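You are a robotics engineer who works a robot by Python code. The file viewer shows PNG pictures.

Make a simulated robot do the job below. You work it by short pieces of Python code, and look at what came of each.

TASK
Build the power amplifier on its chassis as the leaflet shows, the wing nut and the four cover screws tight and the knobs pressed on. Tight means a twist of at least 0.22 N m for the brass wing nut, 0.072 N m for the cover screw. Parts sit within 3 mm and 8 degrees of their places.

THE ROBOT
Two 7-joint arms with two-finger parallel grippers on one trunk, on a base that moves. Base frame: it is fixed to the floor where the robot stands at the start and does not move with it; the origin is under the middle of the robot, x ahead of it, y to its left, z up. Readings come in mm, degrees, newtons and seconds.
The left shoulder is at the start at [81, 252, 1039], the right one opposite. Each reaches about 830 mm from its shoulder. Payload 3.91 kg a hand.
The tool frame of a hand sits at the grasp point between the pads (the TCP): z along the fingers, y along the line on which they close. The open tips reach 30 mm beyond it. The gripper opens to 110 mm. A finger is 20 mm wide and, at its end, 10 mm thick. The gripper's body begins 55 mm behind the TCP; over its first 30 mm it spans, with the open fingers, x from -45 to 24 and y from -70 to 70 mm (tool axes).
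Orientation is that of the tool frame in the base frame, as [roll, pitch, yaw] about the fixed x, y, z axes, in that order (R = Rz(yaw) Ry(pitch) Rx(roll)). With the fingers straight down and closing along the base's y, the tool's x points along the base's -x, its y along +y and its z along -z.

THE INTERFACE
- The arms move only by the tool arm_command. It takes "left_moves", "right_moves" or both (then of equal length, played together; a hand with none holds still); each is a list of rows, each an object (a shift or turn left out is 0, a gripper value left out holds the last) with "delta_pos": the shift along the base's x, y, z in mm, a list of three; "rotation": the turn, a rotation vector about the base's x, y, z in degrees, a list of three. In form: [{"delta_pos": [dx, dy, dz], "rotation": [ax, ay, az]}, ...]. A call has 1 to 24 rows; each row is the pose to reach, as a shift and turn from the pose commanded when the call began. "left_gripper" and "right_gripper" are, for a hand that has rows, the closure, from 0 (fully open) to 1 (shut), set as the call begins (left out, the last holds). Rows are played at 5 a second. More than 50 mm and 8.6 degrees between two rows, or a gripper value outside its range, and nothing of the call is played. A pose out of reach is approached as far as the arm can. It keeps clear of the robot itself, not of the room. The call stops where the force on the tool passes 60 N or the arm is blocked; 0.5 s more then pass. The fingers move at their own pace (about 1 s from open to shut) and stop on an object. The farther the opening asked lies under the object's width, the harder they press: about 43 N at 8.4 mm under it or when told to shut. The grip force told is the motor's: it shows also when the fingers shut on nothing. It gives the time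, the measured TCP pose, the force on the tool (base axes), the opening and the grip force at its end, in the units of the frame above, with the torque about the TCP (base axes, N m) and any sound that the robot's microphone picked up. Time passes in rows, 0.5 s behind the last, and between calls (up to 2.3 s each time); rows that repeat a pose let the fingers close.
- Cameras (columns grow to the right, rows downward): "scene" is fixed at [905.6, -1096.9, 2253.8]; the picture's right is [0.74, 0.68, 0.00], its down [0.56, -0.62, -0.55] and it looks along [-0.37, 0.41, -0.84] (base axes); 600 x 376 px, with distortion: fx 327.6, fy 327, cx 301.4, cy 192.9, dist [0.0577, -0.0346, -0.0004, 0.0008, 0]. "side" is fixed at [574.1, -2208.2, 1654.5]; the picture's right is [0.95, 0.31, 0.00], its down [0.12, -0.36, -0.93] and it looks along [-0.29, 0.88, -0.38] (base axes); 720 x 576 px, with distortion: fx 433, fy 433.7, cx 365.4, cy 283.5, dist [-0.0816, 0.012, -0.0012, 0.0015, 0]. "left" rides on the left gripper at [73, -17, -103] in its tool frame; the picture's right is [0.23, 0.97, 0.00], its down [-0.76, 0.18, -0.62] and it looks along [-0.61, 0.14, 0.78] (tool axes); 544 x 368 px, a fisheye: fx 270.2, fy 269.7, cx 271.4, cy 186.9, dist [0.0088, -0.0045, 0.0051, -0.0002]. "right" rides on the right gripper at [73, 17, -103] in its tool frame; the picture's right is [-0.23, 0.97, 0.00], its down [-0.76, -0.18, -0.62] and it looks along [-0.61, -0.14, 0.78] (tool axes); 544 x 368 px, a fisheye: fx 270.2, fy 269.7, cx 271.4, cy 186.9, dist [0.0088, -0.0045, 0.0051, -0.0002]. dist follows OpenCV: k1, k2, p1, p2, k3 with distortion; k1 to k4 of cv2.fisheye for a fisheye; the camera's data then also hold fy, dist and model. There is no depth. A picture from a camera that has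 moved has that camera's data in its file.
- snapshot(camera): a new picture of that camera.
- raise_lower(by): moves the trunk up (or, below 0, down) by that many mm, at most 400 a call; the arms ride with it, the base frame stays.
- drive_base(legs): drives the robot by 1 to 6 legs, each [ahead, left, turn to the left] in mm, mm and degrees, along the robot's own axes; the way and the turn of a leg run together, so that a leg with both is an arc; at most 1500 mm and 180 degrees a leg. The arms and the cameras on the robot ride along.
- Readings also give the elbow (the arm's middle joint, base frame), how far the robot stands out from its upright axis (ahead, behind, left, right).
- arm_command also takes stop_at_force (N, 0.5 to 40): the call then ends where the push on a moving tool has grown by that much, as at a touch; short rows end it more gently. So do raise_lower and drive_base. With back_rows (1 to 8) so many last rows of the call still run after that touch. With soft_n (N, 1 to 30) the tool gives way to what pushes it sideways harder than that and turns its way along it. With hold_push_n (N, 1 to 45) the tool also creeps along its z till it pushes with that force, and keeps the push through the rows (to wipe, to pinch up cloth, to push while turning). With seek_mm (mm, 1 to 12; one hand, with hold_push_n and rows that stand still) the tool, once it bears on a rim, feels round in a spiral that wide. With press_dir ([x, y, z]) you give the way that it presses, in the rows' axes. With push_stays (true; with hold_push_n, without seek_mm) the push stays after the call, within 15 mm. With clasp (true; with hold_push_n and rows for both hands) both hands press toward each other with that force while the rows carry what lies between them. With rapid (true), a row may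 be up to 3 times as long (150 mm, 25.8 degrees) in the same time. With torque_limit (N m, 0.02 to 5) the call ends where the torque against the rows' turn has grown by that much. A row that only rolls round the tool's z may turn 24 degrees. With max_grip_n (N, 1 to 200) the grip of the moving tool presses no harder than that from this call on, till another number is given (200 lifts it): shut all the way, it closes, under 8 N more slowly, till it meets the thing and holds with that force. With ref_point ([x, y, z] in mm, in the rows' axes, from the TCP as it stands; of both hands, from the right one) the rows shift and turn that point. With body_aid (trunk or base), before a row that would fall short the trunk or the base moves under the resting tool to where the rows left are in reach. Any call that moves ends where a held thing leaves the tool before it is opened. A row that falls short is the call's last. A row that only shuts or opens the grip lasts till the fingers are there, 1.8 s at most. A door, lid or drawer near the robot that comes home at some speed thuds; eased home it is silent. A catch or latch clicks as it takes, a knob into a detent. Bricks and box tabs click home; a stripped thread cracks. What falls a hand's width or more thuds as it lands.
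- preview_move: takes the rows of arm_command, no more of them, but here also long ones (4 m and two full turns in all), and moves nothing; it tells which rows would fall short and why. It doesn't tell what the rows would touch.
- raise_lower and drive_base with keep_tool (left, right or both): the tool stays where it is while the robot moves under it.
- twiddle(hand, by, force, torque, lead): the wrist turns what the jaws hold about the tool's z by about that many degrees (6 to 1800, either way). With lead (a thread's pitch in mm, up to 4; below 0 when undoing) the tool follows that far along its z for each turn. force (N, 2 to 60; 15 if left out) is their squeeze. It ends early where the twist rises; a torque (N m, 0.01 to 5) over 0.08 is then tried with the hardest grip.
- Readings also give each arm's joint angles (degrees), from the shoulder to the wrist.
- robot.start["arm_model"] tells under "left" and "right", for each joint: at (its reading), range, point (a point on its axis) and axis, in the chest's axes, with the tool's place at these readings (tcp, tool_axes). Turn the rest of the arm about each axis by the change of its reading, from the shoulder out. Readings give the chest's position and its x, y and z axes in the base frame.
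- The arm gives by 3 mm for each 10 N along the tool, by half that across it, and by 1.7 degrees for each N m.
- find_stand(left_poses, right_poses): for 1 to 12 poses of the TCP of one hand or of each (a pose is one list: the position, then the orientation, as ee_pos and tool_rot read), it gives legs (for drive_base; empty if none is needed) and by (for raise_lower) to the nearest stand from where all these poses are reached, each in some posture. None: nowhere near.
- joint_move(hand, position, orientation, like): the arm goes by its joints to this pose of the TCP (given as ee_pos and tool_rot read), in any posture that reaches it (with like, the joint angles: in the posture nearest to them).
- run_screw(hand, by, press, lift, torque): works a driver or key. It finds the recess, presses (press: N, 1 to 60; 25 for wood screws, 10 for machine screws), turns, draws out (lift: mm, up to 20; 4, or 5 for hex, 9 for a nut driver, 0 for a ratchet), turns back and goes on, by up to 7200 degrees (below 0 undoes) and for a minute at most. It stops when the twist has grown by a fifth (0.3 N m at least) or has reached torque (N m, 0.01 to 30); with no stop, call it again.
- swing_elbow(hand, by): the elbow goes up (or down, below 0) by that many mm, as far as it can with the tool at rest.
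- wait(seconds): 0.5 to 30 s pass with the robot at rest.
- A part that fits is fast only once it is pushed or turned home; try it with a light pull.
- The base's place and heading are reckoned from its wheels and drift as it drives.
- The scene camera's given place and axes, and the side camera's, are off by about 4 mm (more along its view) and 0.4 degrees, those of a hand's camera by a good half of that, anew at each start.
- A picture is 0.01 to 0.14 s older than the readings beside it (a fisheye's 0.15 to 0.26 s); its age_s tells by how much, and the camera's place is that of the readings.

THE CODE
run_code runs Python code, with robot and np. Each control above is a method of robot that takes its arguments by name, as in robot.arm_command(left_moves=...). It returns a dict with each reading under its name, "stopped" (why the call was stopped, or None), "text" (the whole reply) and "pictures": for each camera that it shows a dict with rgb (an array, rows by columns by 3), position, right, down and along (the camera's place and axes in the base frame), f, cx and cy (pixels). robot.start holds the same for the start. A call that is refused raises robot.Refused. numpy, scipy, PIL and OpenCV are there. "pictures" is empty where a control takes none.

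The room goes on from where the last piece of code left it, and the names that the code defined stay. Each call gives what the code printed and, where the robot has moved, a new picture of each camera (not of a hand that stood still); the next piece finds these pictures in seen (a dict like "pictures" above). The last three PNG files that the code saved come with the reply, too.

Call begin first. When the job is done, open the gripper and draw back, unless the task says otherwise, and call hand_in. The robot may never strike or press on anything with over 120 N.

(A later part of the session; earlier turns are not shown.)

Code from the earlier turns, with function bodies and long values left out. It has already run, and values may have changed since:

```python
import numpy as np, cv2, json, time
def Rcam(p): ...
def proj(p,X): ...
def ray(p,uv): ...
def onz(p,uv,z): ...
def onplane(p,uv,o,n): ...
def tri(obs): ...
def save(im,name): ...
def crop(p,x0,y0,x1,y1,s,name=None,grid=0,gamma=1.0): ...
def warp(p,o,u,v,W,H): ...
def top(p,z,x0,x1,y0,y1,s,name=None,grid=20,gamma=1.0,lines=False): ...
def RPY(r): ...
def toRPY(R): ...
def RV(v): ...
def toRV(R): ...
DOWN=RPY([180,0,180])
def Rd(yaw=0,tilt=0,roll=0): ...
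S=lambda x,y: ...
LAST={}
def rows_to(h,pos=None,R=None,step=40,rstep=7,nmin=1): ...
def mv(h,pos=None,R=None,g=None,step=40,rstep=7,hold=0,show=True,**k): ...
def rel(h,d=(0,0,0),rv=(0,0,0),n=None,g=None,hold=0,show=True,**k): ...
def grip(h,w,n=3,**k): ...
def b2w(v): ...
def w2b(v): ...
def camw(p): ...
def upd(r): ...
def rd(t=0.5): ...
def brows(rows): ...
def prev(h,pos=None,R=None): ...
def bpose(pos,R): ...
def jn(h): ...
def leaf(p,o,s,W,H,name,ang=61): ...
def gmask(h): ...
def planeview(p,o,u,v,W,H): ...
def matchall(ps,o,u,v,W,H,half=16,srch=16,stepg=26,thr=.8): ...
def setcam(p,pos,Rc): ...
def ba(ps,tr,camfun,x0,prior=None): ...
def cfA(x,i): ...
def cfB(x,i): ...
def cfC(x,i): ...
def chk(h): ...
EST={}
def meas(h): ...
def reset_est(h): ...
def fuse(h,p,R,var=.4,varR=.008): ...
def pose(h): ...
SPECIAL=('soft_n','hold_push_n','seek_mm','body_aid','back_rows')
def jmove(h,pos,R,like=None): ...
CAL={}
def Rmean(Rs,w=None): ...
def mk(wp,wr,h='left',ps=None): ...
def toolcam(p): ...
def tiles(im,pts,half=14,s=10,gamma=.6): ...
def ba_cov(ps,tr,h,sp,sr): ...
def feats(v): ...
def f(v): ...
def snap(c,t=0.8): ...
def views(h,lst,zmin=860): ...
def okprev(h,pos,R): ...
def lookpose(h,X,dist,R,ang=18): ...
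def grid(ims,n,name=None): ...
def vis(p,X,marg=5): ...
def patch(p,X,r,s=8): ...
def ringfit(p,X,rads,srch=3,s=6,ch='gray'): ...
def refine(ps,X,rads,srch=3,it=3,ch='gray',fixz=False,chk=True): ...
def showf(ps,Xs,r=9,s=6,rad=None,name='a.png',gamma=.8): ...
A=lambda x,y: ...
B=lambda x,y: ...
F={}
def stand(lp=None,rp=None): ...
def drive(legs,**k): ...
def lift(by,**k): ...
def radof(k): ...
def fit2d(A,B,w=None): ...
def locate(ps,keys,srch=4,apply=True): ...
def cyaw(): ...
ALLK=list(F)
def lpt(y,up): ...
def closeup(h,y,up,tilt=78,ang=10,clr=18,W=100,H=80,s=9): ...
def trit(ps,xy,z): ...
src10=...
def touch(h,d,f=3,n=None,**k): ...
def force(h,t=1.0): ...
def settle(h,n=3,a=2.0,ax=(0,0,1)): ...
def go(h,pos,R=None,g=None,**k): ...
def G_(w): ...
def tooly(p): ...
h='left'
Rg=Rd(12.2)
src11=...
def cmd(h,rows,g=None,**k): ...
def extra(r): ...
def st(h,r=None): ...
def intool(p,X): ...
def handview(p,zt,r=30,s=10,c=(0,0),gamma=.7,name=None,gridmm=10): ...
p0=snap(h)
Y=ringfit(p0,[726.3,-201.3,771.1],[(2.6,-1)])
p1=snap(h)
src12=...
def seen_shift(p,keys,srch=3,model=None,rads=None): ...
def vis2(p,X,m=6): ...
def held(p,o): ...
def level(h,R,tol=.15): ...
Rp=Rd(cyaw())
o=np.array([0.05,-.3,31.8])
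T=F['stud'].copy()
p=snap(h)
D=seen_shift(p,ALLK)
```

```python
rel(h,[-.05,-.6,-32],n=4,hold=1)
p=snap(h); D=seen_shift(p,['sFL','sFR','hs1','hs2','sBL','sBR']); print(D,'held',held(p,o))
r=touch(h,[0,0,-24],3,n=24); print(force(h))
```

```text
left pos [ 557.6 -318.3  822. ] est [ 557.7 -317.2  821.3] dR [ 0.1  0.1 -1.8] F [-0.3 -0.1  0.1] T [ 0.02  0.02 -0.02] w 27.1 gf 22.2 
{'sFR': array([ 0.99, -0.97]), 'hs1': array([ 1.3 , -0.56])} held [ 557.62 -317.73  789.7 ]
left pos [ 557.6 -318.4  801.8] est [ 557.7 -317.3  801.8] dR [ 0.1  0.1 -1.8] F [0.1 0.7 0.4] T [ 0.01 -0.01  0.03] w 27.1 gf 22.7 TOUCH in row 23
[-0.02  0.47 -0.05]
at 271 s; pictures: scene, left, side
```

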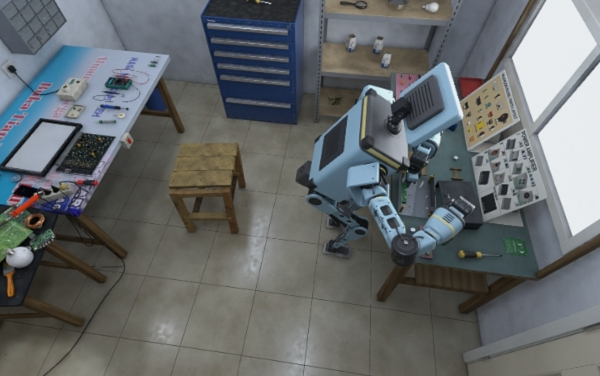

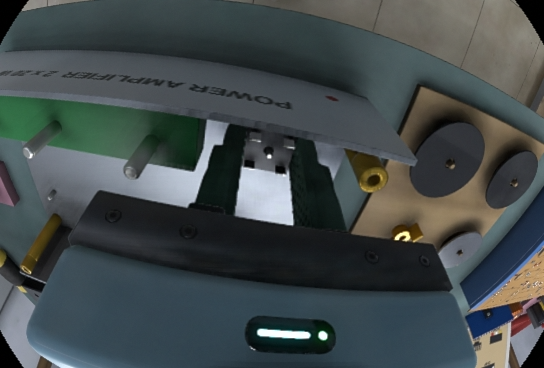

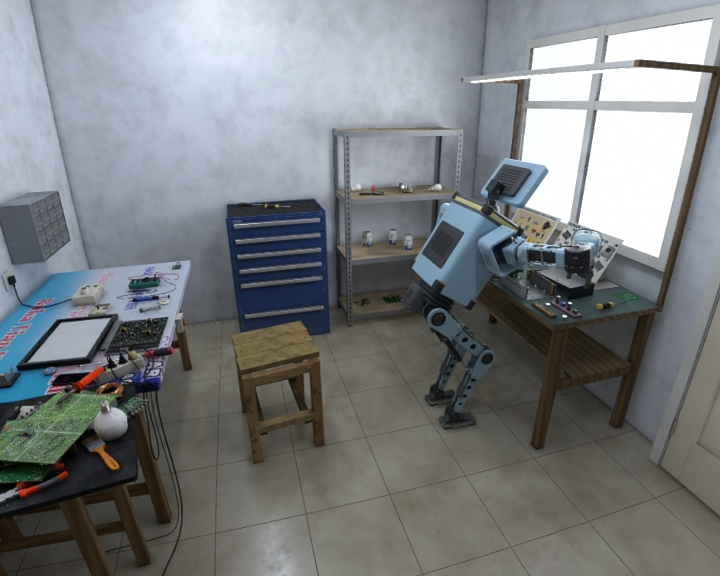

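```python
r=rel(h,[0,0,-3.5],n=6,hold=3); extra(r)
r=rel(h,[0,0,3.5],n=4,hold=2)
grip(h,33,n=5)
rel(h,[0,0,25],n=4); rel(h,[0,0,60])
go(h,[590,-325,890],Rd(0,-12),g=G_(70))
p=snap(h)
top(p,781,525,590,-350,-285,10,'a.png',grid=10,gamma=.7)
```

```text
left pos [ 557.6 -318.6  801.7] est [ 557.7 -317.3  798.3] dR [ 0.1  0.2 -1.8] F [0.3 0.8 7.9] T [0.05 0.12 0.02] w 27.1 gf 22.2 
left pos [ 558.1 -318.4  801.8] est [ 557.8 -317.5  801.8] dR [ 0.1  0.1 -1.8] F [ 0.2 -0.3  0.2] T [0.04 0.04 0.  ] w 27.1 gf 22.3 
left pos [ 558.  -318.4  801.9] est [ 557.8 -317.5  801.8] dR [ 0.1  0.1 -1.8] F [ 0.  -0.   0.2] T [-0.    0.01 -0.05] w 33.1 gf 0.0 
left pos [ 556.6 -317.3  826.1] est [ 557.6 -317.4  826.7] dR [ 0.1  0.1 -1.8] F [0.5 0.  1.2] T [-0.04 -0.01 -0.04] w 33.1 gf 0.1 
left pos [ 557.5 -316.   886.1] est [ 557.6 -317.2  886.6] dR [ 0.1  0.1 -1.8] F [ 0.4  0.3 -0.4] T [-0.   -0.02  0.03] w 33.1 gf 0.1 
left pos [ 588.1 -325.1  889.9] est [ 589.8 -325.   890. ] dR [-0.3 11.8 -0.3] F [-0.3 -0.5 -0.1] T [-0.02 -0.01  0.02] w 69.9 gf 0.0
at 280 s; pictures: scene, left, side, a.png
```

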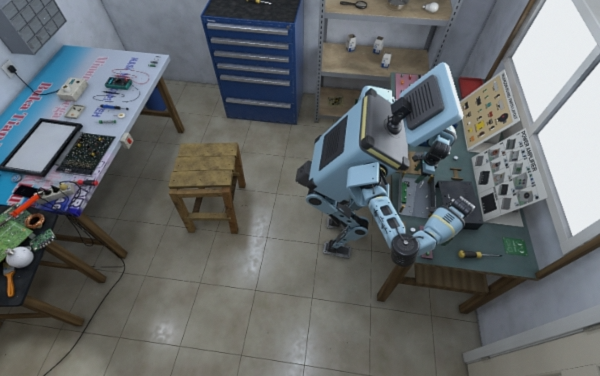

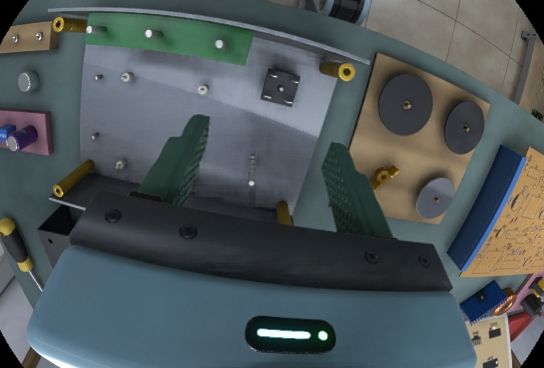

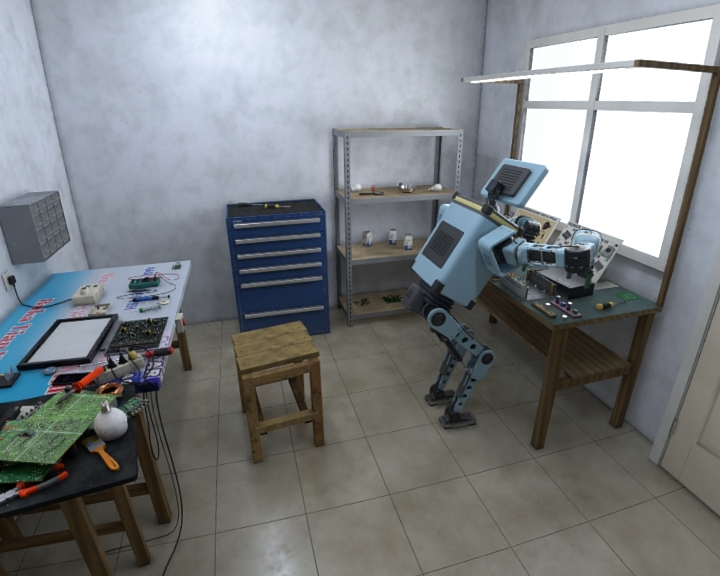

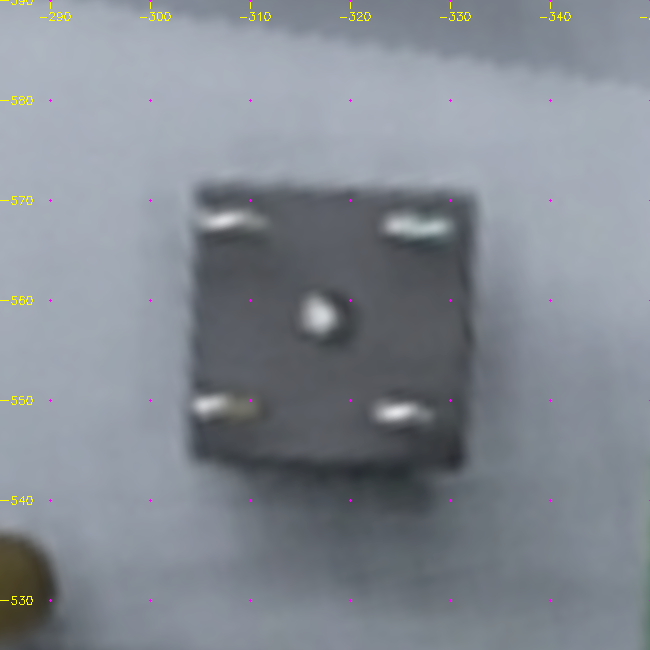

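```python
go(h,[700,0,940],Rd(10),g=0)
HS=views('left',[((822,162,795),215,46,-14,0),((822,162,795),215,46,20,0),((822,162,795),215,0,5,0),((822,162,795),215,90,0,0),((822,162,795),215,136,-14,0),((822,162,795),215,136,8,0)],zmin=840)
print(len(HS)); jn(h)
grid([top(p,803,770,875,110,215,3.8,grid=20,gamma=.55) for p in HS],3,'a.png')
```

```text
left pos [699.5  -1.1 939.3] est [699.9  -0.3 939.8] dR [-0.1  0.3 10. ] F [ 0.5  0.4 -0.6] T [-0.04  0.01  0.01] w 109.9 gf 0.1 
6
left joints [119.6, 57.9, -79.7, 78.1, 83.4, -104.4, 155.5] elbow [ 537.23  204.19 1049.  ]
at 300 s; pictures: scene, left, side, a.png
```

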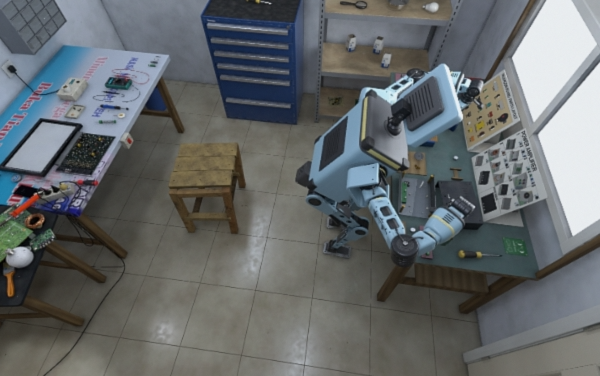

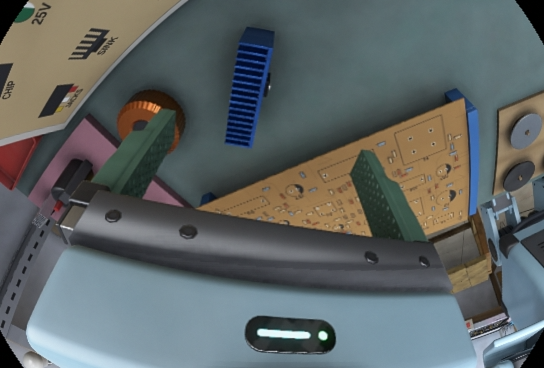

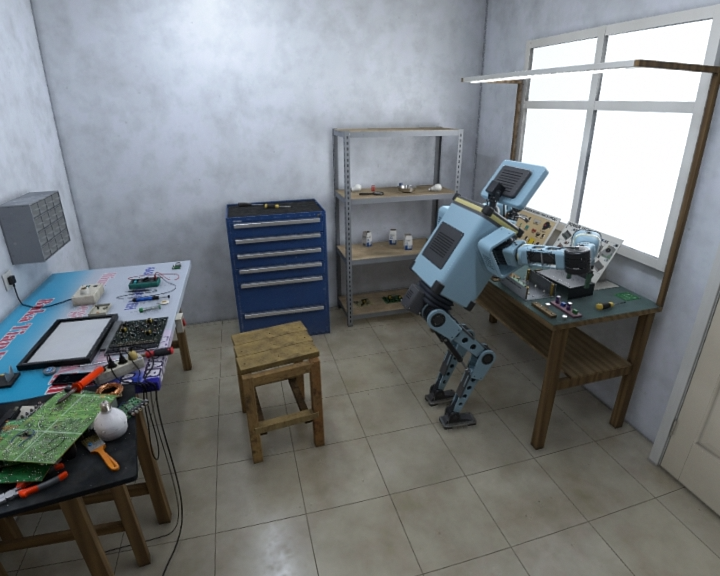

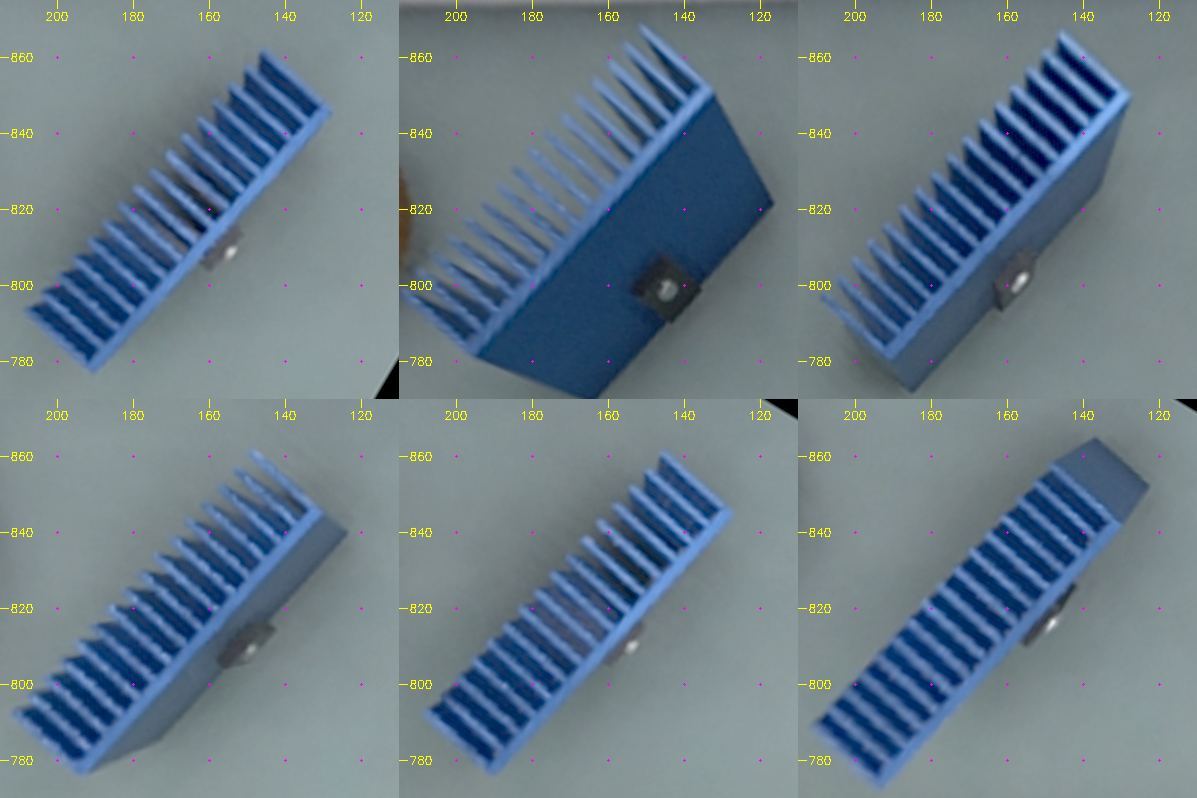

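```python
cs=dict(A=[(845.8,127.8),(851.3,132.5),(850,127.7),(845,130),(845.3,127.2),(842.6,129.8)],B=[(776.6,190.7),(781.5,195.5),(780,191),(776,193.5),(776,190.2),(772.5,193)],C=[(861.8,146),(868.7,151.5),(866.8,146),(861.5,148.7),(861.3,145.4),(858.5,148.6)],D=[(793.2,208.8),None,(797,209),(792.6,212),(792.4,208.5),(789,211.7)])
HC={}
for k,v in cs.items(): HC[k],res=trit(HS,v,803); print(k,HC[k],np.abs(res).max())
cen=np.mean(list(HC.values()),0); ax=(HC['A']-HC['B']+HC['C']-HC['D'])/2; nn=(HC['C']-HC['A']+HC['D']-HC['B'])/2
print(cen,np.linalg.norm(ax),np.linalg.norm(nn),np.degrees(np.arctan2(ax[1],ax[0])))
ax[2]=0; ax/=np.linalg.norm(ax); nn=np.array([-ax[1],ax[0],0])
# spine face, rectified
o_=cen-nn*12; o_[2]=820
im=warp(HS[1],o_-ax*55,ax/7,[0,0,-1/7],770,490); im=(255*(im/255.)**.6).astype(np.uint8)
for z in range(760,821,10): cv2.putText(im,str(z),(0,(820-z)*7+4),0,.4,(255,255,0),1)
for a in range(-50,51,10): cv2.putText(im,str(a),((a+55)*7-8,12),0,.4,(255,255,0),1)
save(im,'a.png')
```

```text
A [844.54 128.65 811.91] 0.8778014515531822
B [778.2  189.04 811.87] 1.0477147818608046
C [859.86 146.16 813.06] 0.8401628306406224
D [794.04 206.36 812.51] 0.5282578667519715
[819.16 167.55 812.34] 89.45370807242372 23.378860243862917 -42.38119417345694
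at 300 s; pictures: a.png
```

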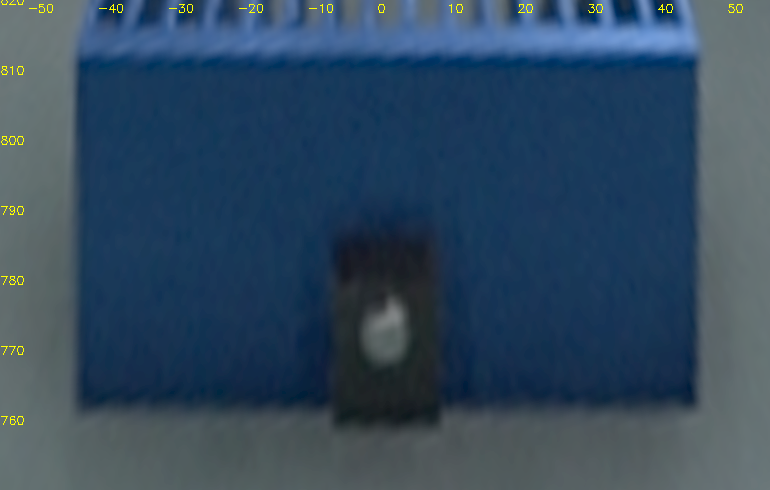

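```python
Rg=Rd(137.6)
go(h,[819.2,167.5,870],Rg,g=G_(48)); jn(h)
r=mv(h,[819.2,167.5,821],Rg,step=5,stop_at_force=4)
p=snap(h); handview(p,p['tcp'][2]-811.5,50,7,name='a.png',gamma=.6); print(p['tcp'])
```

```text
left pos [818.  166.8 868.7] est [819.1 167.4 869.8] dR [  0.   -0.3 137.6] F [-0.4  1.6 -0.8] T [-0.02  0.04 -0.04] w 56.0 gf 0.0 
left joints [114.9, 61.8, -77.4, 77.4, 85.0, -95.1, 152.7] elbow [ 515.77  219.06 1034.2 ]
left pos [818.8 168.5 821.5] est [819.2 167.6 821.1] dR [  0.3   0.1 137.6] F [0.1 0.1 0.8] T [0. 0. 0.] w 47.7 gf 0.1 
[819.07 168.1  820.95]
at 305 s; pictures: scene, left, side, a.png
```

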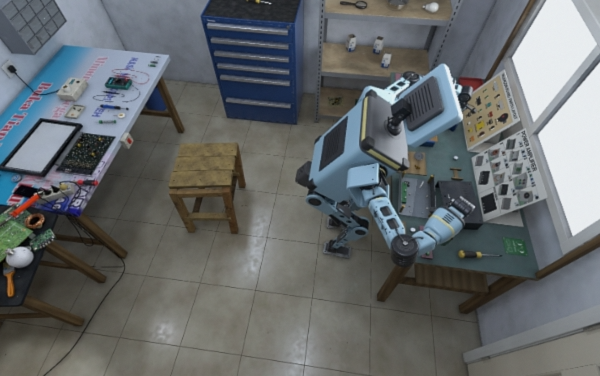

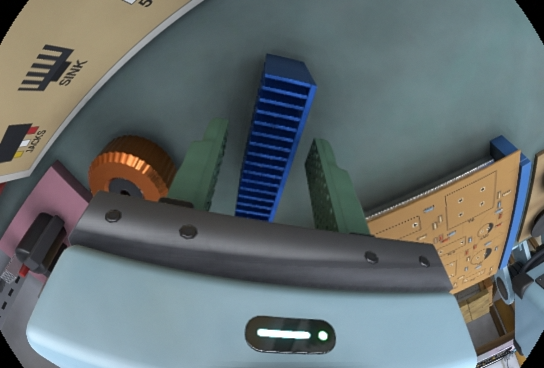

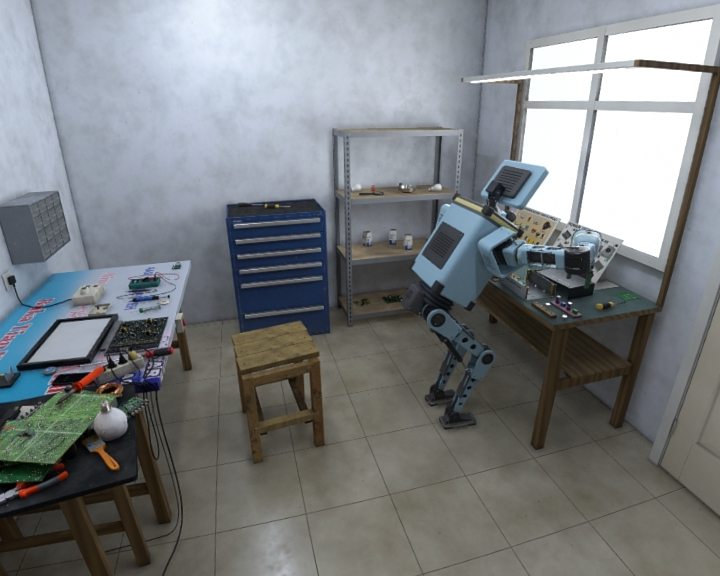

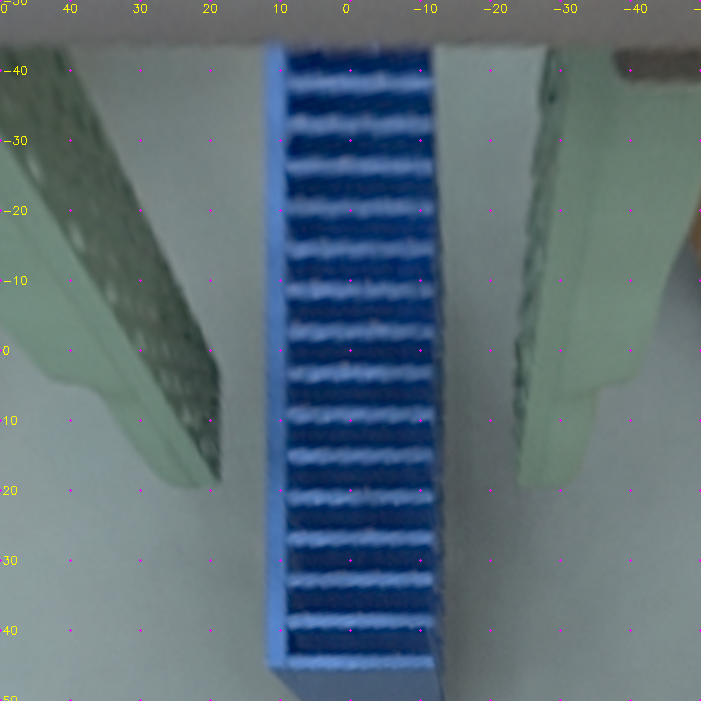

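```python
grip(h,0,n=6,max_grip_n=35); p0=snap(h)
rel(h,[0,0,15],n=3); rel(h,[-20,0,100]); print('F',force(h))
go(h,[720,0,960],Rd(60)); go(h,[660,-200,980],Rd(0)); jn(h)
p1=snap(h)
grid([handview(p,9.5,50,5.5,gamma=.6) for p in(p0,p1)],2,'a.png')
r=prev('left',[660,-250,1000],Rd(0,0,-70))
Rr=Rd(0,0,70); Xb=np.array([660,-250,1000])+Rd(0,0,-70)@[0,0,61]; Tr=lookpose('right',Xb,195,Rr,10); print(Xb,Tr); r=prev('right',Tr,Rr)
```

```text
left pos [818.8 168.4 821.7] est [819.1 167.8 821. ] dR [  0.2   0.1 137.5] F [-0.   0.   0.2] T [ 0.03 -0.02 -0.01] w 23.4 gf 34.3 
left pos [818.2 166.1 836.8] est [819.1 167.6 836. ] dR [  0.3   0.1 137.5] F [-0.4  0.3 -1.5] T [-0.01 -0.    0.  ] w 23.4 gf 33.5 
left pos [799.8 168.7 935.7] est [799.1 167.8 936. ] dR [  0.3   0.1 137.5] F [-0.1 -0.1 -1.3] T [-0.01 -0.04  0.01] w 23.4 gf 33.6 
F [ 0.1  -0.32 -1.55]
left pos [720.3   0.3 960. ] est [720.1   0.1 960. ] dR [-0.1  0.  60.1] F [-0.1  0.6 -2. ] T [ 0.02 -0.    0.05] w 23.4 gf 34.1 
left pos [ 659.8 -199.7  978.1] est [ 660. -200.  980.] dR [-0.3  0.1 -0.1] F [-0.2  0.5 -1.6] T [ 0.01 -0.01  0.01] w 23.4 gf 34.4 
left joints [129.6, 34.0, -77.2, 120.0, 103.9, -101.1, 88.1] elbow [ 622.32   99.45 1103.6 ]
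every row is in reach
[ 660.   -307.32  979.14] [ 699.14 -396.8   993.61]
every row is in reach
at 318 s; pictures: scene, left, side, a.png
```

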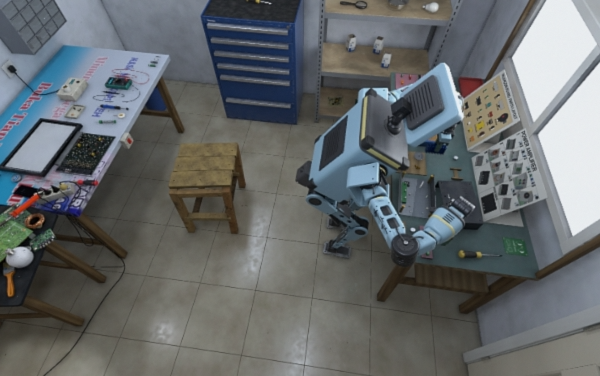

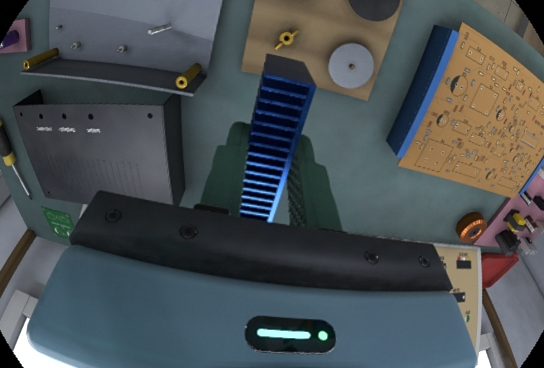

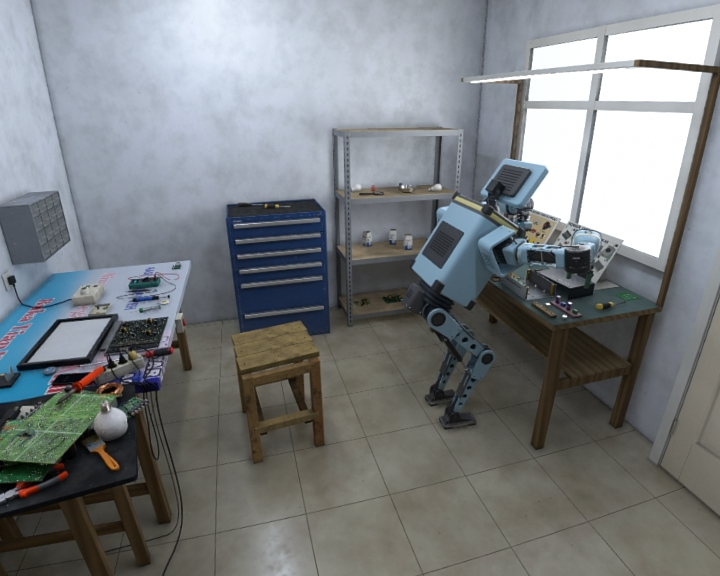

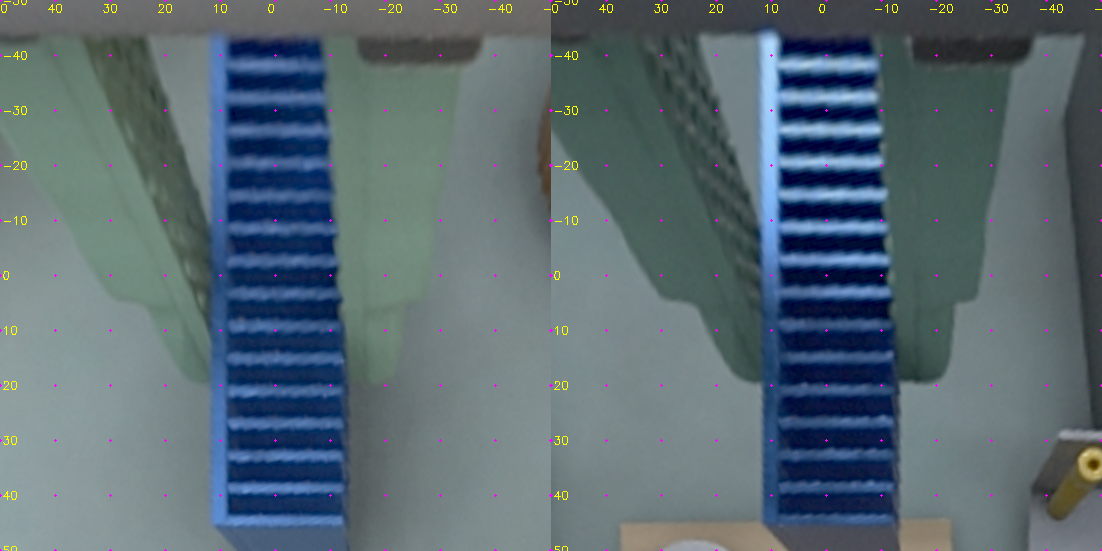

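```python
go('left',[660,-250,1000],Rd(0,0,-70))
go('right',Tr+[0,-80,20],Rr); go('right',Tr,Rr)
pl=snap('left'); pr=snap('right')
def otherview(pv,pl,zt,r=55,s=8,gamma=.5,ry=None):
    ry=ry or r
    im=warp(pv,held(pl,[-r,-ry,zt]),pl['Rt']@[0,1/s,0],pl['Rt']@[1/s,0,0],int(2*ry*s),int(2*r*s)); im=(255*(im/255.)**gamma).astype(np.uint8)
    for x in range(-int(r//10)*10,int(r)+1,10):
        cv2.putText(im,str(x),(0,int((x+r)*s)+4),0,.4,(255,255,0),1)
        for y in range(-int(ry//10)*10,int(ry)+1,10):
            cv2.circle(im,(int((y+ry)*s),int((x+r)*s)),1,(255,0,255),-1); cv2.putText(im,str(y),(int((y+ry)*s)-8,12),0,.4,(255,255,0),1)
    return im
save(otherview(pr,pl,61,ry=30),'a.png')
```

```text
left pos [ 659.9 -249.7 1000. ] est [ 660.  -249.9 1000. ] dR [-70.   -0.1   0.1] F [-0.1  0.6 -1.6] T [ 0.07 -0.01 -0.02] w 23.4 gf 33.9 
right pos [ 699.1 -476.4 1013. ] est [ 699.1 -476.8 1013.6] dR [70.2 -0.2  0. ] F [-0.1  0.4  0.6] T [ 0.    0.   -0.01] w 109.9 gf 0.0 
right pos [ 699.1 -397.2  993.2] est [ 699.1 -396.9  993.5] dR [70.1  0.1  0.1] F [ 0.  -0.4 -0.9] T [-0.   -0.02  0.02] w 109.9 gf 0.1
at 329 s; pictures: scene, right, left, side, a.png
```

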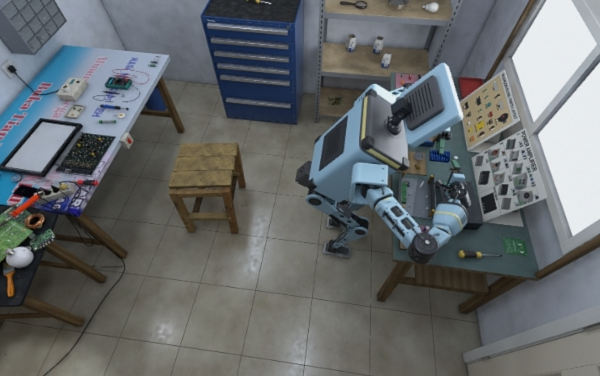

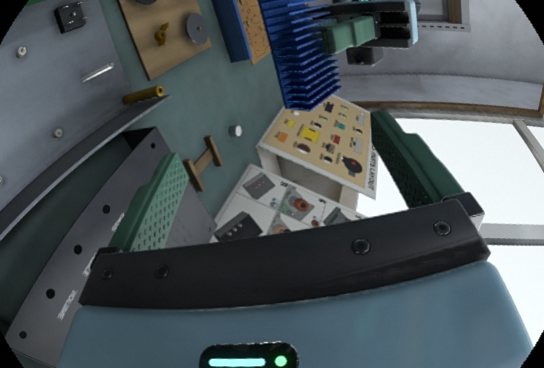

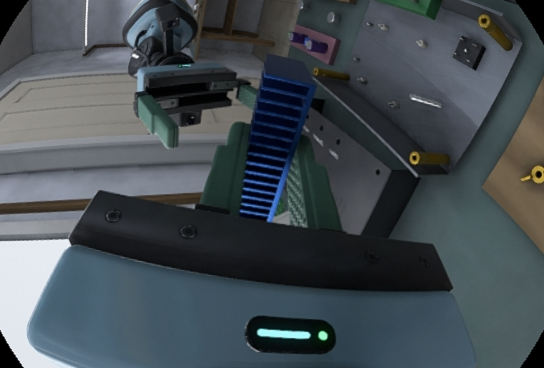

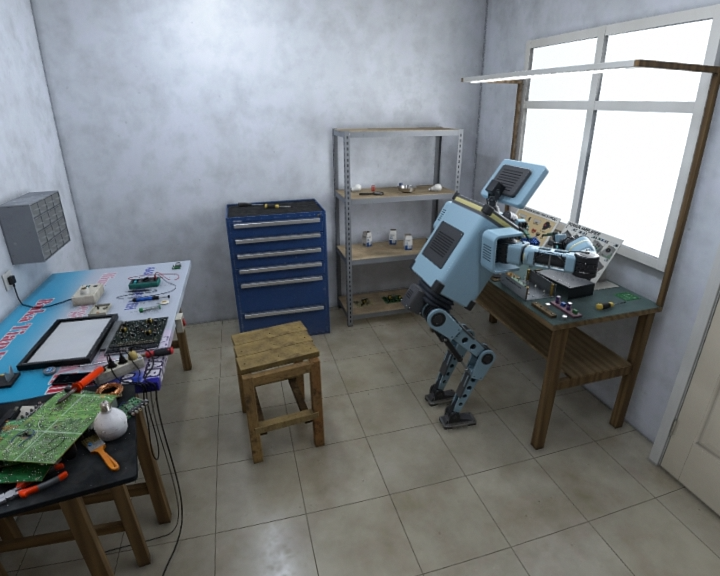

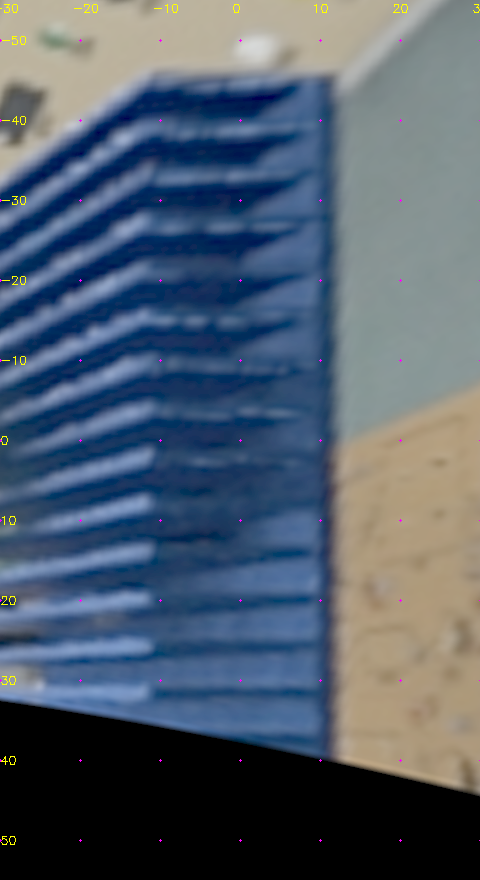

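```python
go('right',Tr+[0,-150,20],Rd(0,0,40)); PARKR=np.array([640,-770,960.]); go('right',PARKR,Rd(0))
go('left',[660,-250,980],Rd(0))
Rp=Rd(cyaw()); T=(F['hs1']+F['hs2'])/2; T[2]=930
print(okprev(h,T,Rp)); go(h,T,Rp); jn(h)
T[2]=885; go(h,T,Rp)
p=snap(h); D=seen_shift(p,ALLK); print(D); print('held',held(p,[0,0,61]),held(p,[30,0,61]),held(p,[-30,0,61]),F['hs1'],F['hs2'])
```

```text
right pos [ 697.6 -547.4 1013.7] est [ 698.8 -546.9 1013.6] dR [40.2 -0.2 -0.2] F [ 0.  -0.7  0.2] T [-0.01  0.01  0.  ] w 109.9 gf 0.1 
right pos [ 640.  -770.2  959. ] est [ 640.  -770.1  959.7] dR [-0.1 -0.1 -0.2] F [-0.2  0.2 -0.5] T [ 0.    0.   -0.01] w 109.9 gf 0.1 
left pos [ 659.5 -251.   979.4] est [ 659.9 -250.2  979.9] dR [-0.  -0.1  0.1] F [ 0.2  0.1 -2.2] T [0.   0.   0.03] w 23.4 gf 33.3 
(False, "left hand would fall short: row 4 (row 4: the arm would meet the robot's body; short by 24.0 mm and 0.0 degrees; the last pose is in reach with the trunk moved by 100.0 mm; with body_aid the robot looks for a place from which the rows are in reach)")
  !! off target [ 5.11 23.71  5.6 ] [-0.1 -0.1  0.1]
  >> left hand out of reach, approached as far as the arm can: row 7 (row 7: the arm would meet the robot's body; short by 24.0 mm and 0.0 degrees)
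  !! off target [ 5.36 23.54  5.1 ] [-0.1 -0.1  0.1]
  >> left hand out of reach, approached as far as the arm can: row 1 (row 1: the arm would meet the robot's body; short by 25.0 mm and 0.0 degrees)
left pos [ 606.9 -466.2  935.1] est [ 606.9 -466.2  935.1] dR [-0.1 -0.1 -1.9] F [ 0.   0.2 -1.8] T [0.   0.   0.01] w 23.4 gf 33.3 
left joints [130.4, -12.1, -84.6, 90.4, 97.5, -93.6, 101.3] elbow [ 650.   -162.32 1101.  ]
  !! off target [ 4.43 15.05 32.2 ] [-0.1 -0.1  0.1]
  >> left hand out of reach, approached as far as the arm can: row 1 (row 1: the arm would meet the robot's body; short by 8.0 mm and 0.0 degrees)
  !! off target [ 4.46 14.91 32.  ] [-0.1 -0.1  0.1]
  >> left hand out of reach, approached as far as the arm can: row 1 (row 1: the arm would meet the robot's body; short by 36.0 mm and 0.0 degrees)
left pos [ 606.  -474.8  917. ] est [ 606.  -474.8  917. ] dR [-0.1 -0.1 -1.9] F [-0.9 -0.5 -1.3] T [-0.03  0.01  0.01] w 23.4 gf 34.4 
{'pFL': array([-0.37,  0.3 ]), 'bolt': array([0.47, 0.08]), 'stud': array([ 0.31, -0.07]), 'hs1': array([ 0.1 , -0.69]), 'hs2': array([ 0.68, -0.72]), 'sFL': array([ 0.32, -0.46]), 'sFR': array([ 0.19, -0.62]), 'sBL': array([ 0.34, -0.87]), 'sBR': array([1.61, 1.06]), 'sh1': array([ 0.35, -0.2 ]), 'pBL': array([0.71, 0.74]), 'sh2': array([ 0.12, -0.17]), 'sh3': array([-0.08, -0.17])}
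held [ 606.09 -474.62  856.69] [ 576.11 -473.64  856.65] [ 636.08 -475.6   856.73] [ 571.6  -488.69  777.78] [ 631.5  -490.76  777.86]
at 340 s; pictures: scene, right, left, side
```

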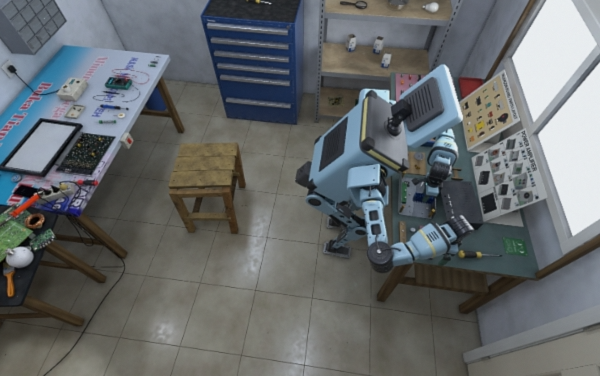

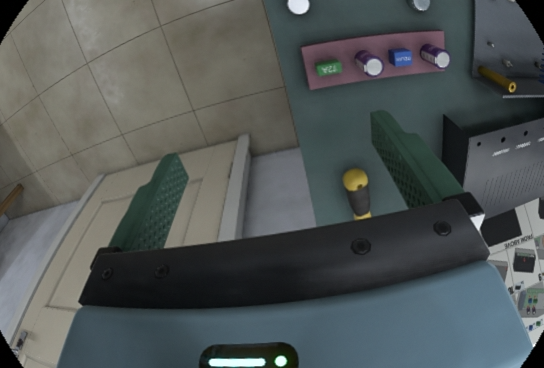

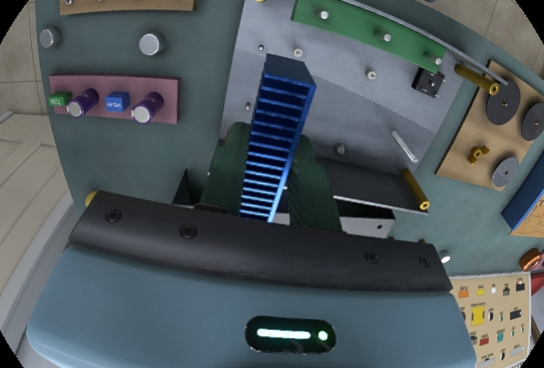

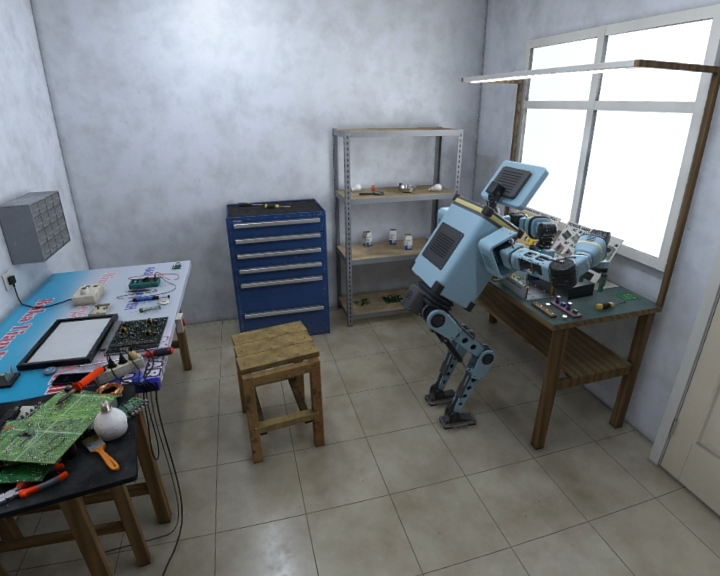

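```python
src13=r'''
def go(h,pos,R=None,g=None,chk=True,**k):
    """check, move, then trim once with the refined estimate"""
    pos=np.asarray(pos,float)
    if chk:
        ok,t=okprev(h,pos,R)
        if not ok: raise RuntimeError('not in reach: '+t)
    r=mv(h,pos,R,g,hold=1,show=False,**k)
    if r['stopped']: st(h,r); extra(r); raise RuntimeError('stopped: '+r['stopped'])
    p,Rr=pose(h)
    if np.linalg.norm(p-pos)>.15 or (R is not None and np.linalg.norm(toRV(R@Rr.T))>.1): r=mv(h,pos,R,hold=1,show=False)
    if VERB: st(h,r)
    return r
VERB=True
'''
open('/workdir/h13.py','w').write(src13); exec(src13)
go(h,[630,-380,950],Rp)
drive([[0,-110,0]])
T=(F['hs1']+F['hs2'])/2; T[2]=930
go(h,T,Rp); jn(h); print(okprev(h,[T[0],T[1],828],Rp))
pa=snap(h); G=locate([pa],['pFL','bolt','stud','hs1','sFL','sFR','sBL','sh1','sh2','sh3','pBL','pFR'],5,apply=False)
```

```text
left pos [ 630.9 -381.1  950.1] est [ 630.2 -380.3  950. ] dR [ 0.1  0.  -2. ] F [ 0.5 -0.1 -1.7] T [ 0.01  0.01 -0.01] w 23.4 gf 34.3 
base [ 254.93 -425.39] -0.3999999999999986 stop None
left pos [ 601.9 -489.1  929.6] est [ 601.7 -489.5  929.9] dR [ 0.2  0.  -2.1] F [ 0.5 -0.7 -1.7] T [ 0.   -0.01 -0.01] w 23.4 gf 33.5 
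left joints [125.1, 2.0, -80.5, 109.2, 95.5, -98.3, 106.0] elbow [ 664.91 -193.11 1070.4 ]
(True, 'every row is in reach')
n 10 shift [ 0.98 -2.55] rot -0.28 res med 0.21 per view [array([ 0., -0.])]
at 347 s; pictures: scene, right, left, side
```

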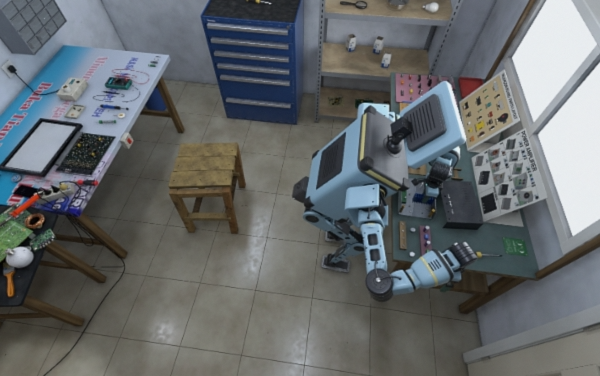

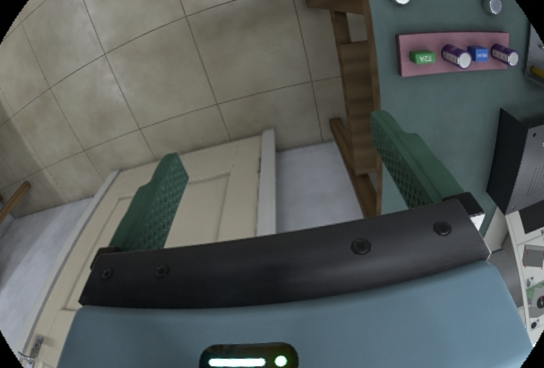

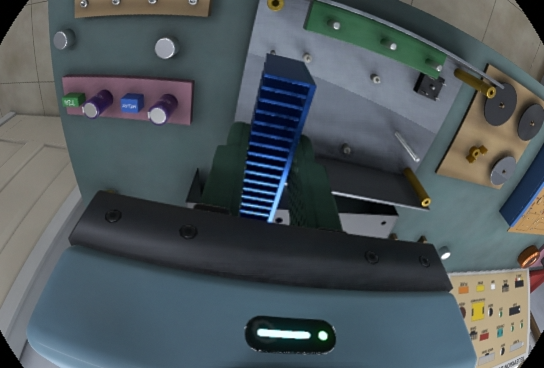

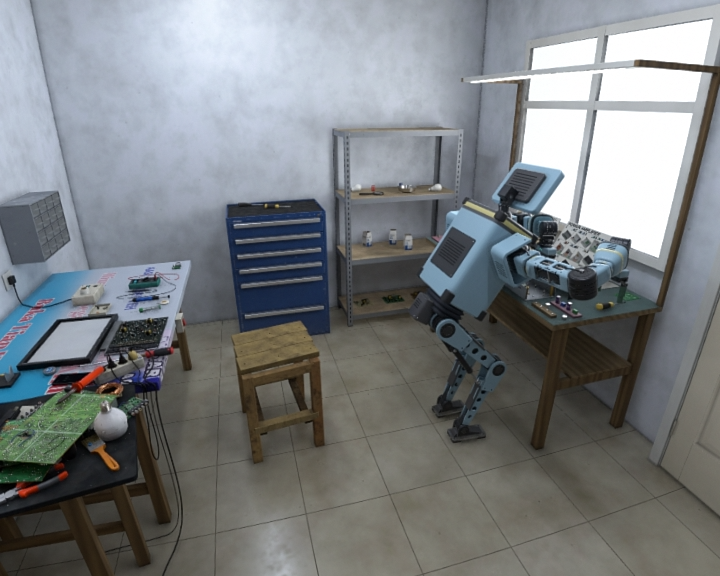

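```python
F.update(G)
Rp=Rd(cyaw()); T=(F['hs1']+F['hs2'])/2; T[2]=880
go(h,T,Rp)
p=snap(h); G=locate([p],['pFL','bolt','stud','sFL','sBL','sh1','sh2','sh3','pBL'],2.5,apply=False)
tgt=(G['hs1']+G['hs2'])/2; e=tgt-held(p,[0,0,61]); print('err',e[:2],toRPY(p['Rt']@DOWN.T),cyaw())
rel(h,[e[0],e[1],-36],n=4,hold=1)
p=snap(h); print(seen_shift(p,['bolt','sFL','sBL','pBL','sh1','sh2','sh3'],model=G),held(p,[0,0,61]),tgt)
r=touch(h,[0,0,-17],3,n=24); print(force(h))
```

```text
left pos [ 602.3 -493.3  880.3] est [ 602.1 -492.5  880.1] dR [-0.2 -0.1 -2. ] F [-0.5 -0.5 -1.7] T [ 0.   -0.01  0.01] w 23.4 gf 33.5 
n 7 shift [0.26 0.48] rot 0.01 res med 0.37 per view [array([-0.1, -0. ])]
err [0.48 1.5 ] [-0.26 -0.1  -2.06] -2.2765478941428583
left pos [ 602.7 -489.8  843.7] est [ 602.4 -491.   844. ] dR [-0.2 -0.2 -2.1] F [ 0.2 -0.2 -1.4] T [-0.03  0.03 -0.03] w 23.4 gf 34.0 
{'bolt': array([0.43, 0.57]), 'sFL': array([-0.03, -0.8 ]), 'sBL': array([ 0.18, -0.85]), 'sh1': array([-0.3 ,  1.14]), 'sh2': array([-0.42,  0.24]), 'sh3': array([-0.64, -0.43])} [ 602.01 -490.91  782.84] [ 602.33 -491.8   777.82]
left pos [ 602.8 -490.1  840.7] est [ 602.2 -490.9  840.7] dR [-0.2 -0.1 -2.1] F [ 0.2  0.6 -0.1] T [0.02 0.06 0.  ] w 23.4 gf 33.7 TOUCH in row 7 
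[-0.01 -0.38  0.24]
at 354 s; pictures: scene, left, side
```

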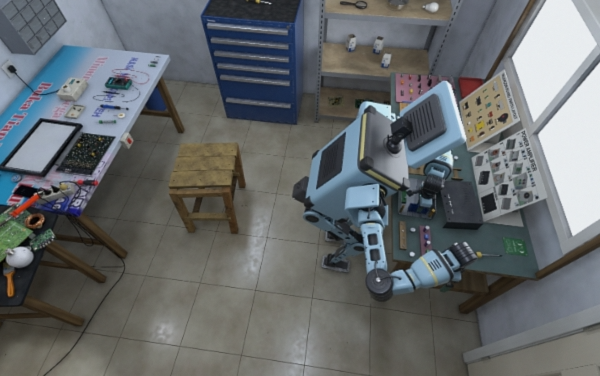

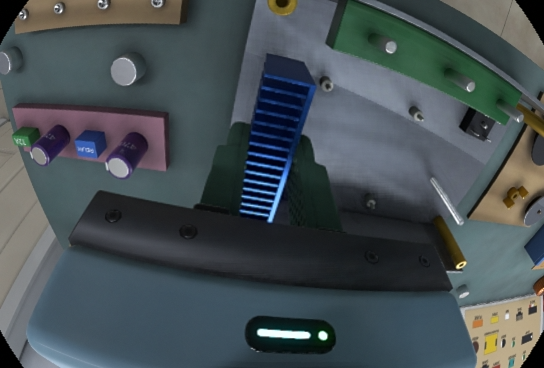

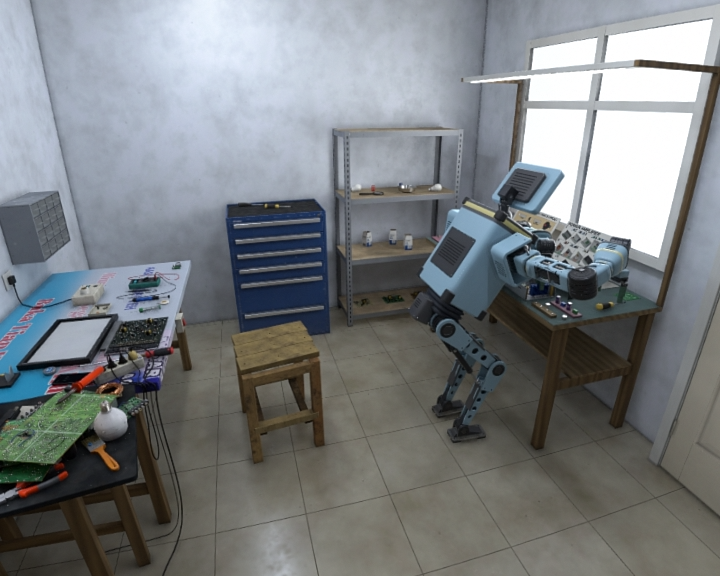

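```python
rel(h,[0,0,2],n=2,show=False); rel(h,[0.3,-1.5,0],rv=[0,0,-.2],n=2,hold=1)
p=snap(h); print(seen_shift(p,['bolt','sFL','sBL','sFR','pBL','pFR','sh1','sh2','sh3'],model=G),held(p,[0,0,61]),tgt,toRPY(p['Rt']@DOWN.T))
r=touch(h,[0,0,-14],3,n=20); print(force(h))
```

```text
left pos [ 601.3 -491.7  842.2] est [ 602.7 -492.3  842.6] dR [-0.1  0.1 -2.5] F [-0.1 -0.3 -2.5] T [-0.02  0.02 -0.02] w 23.4 gf 33.6 
{'sFL': array([-0.32,  0.09]), 'sBL': array([-0.17, -0.28]), 'sFR': array([-0.26, -0.31]), 'sh1': array([-0.5 ,  2.14]), 'sh2': array([-0.62,  1.16]), 'sh3': array([-0.8 ,  0.21])} [ 602.21 -492.15  781.77] [ 602.33 -491.8   777.82] [-0.18 -0.   -2.55]
left pos [ 602.5 -491.9  830.5] est [ 602.5 -492.2  830.5] dR [-0.1  0.1 -2.6] F [ 0.1 -0.3  0.9] T [ 0.04  0.04 -0.02] w 23.4 gf 33.3 TOUCH in row 19
[0.32 0.32 0.09]
at 361 s; pictures: scene, left, side
```

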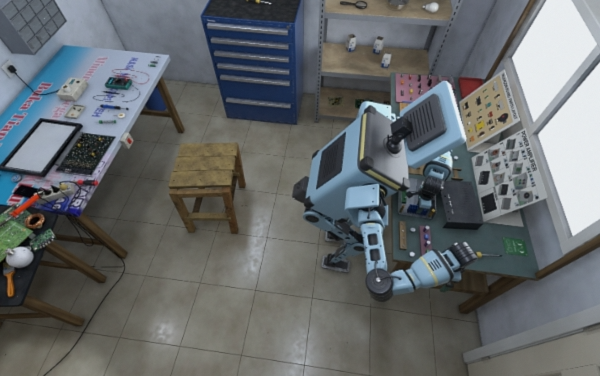

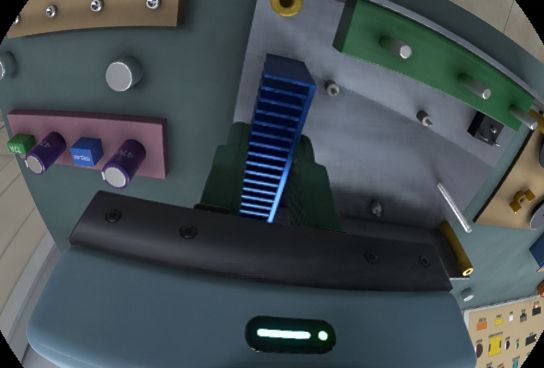

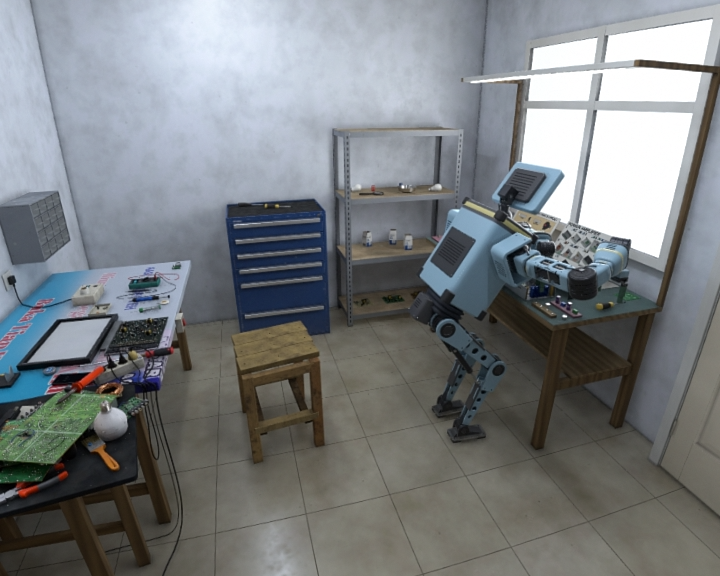

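```python
r=rel(h,[0,0,-4],n=6,hold=3); r=rel(h,[0,0,4],n=4,hold=2,show=False)
grip(h,32,n=5)
rel(h,[0,0,30],n=5,show=False); rel(h,[0,0,40],show=False)
go(h,[640,-440,900],Rd(0,-12),g=G_(110))
p=snap(h); G=locate([p],['pFL','pFR','bolt','stud','sFL','sBL','sFR','sBR'],2.5,apply=False)
top(p,821,510,700,-530,-400,5,'a.png',grid=10,gamma=.7); print(G['hs1'],G['hs2'])
```

```text
left pos [ 602.5 -491.9  830.5] est [ 602.5 -492.2  826.5] dR [-0.   0.1 -2.6] F [0.3 0.3 7.4] T [0.11 0.04 0.01] w 23.4 gf 33.3 
left pos [ 602.6 -491.8  830.6] est [ 602.5 -492.2  830.5] dR [-0.   0.1 -2.4] F [-0.1 -0.1 -0.1] T [ 0.01 -0.02  0.  ] w 32.4 gf 0.0 
left pos [ 639.4 -441.   899.5] est [ 639.9 -440.1  899.9] dR [ 0.1 12.   0. ] F [0.8 0.1 1.1] T [ 0.01 -0.01 -0.02] w 109.6 gf 0.1 
n 7 shift [0.15 0.24] rot 0.03 res med 0.44 per view [array([ 0. , -0.1])]
[ 572.3  -490.87  777.78] [ 632.19 -493.21  777.86]
at 370 s; pictures: scene, left, side, a.png
```

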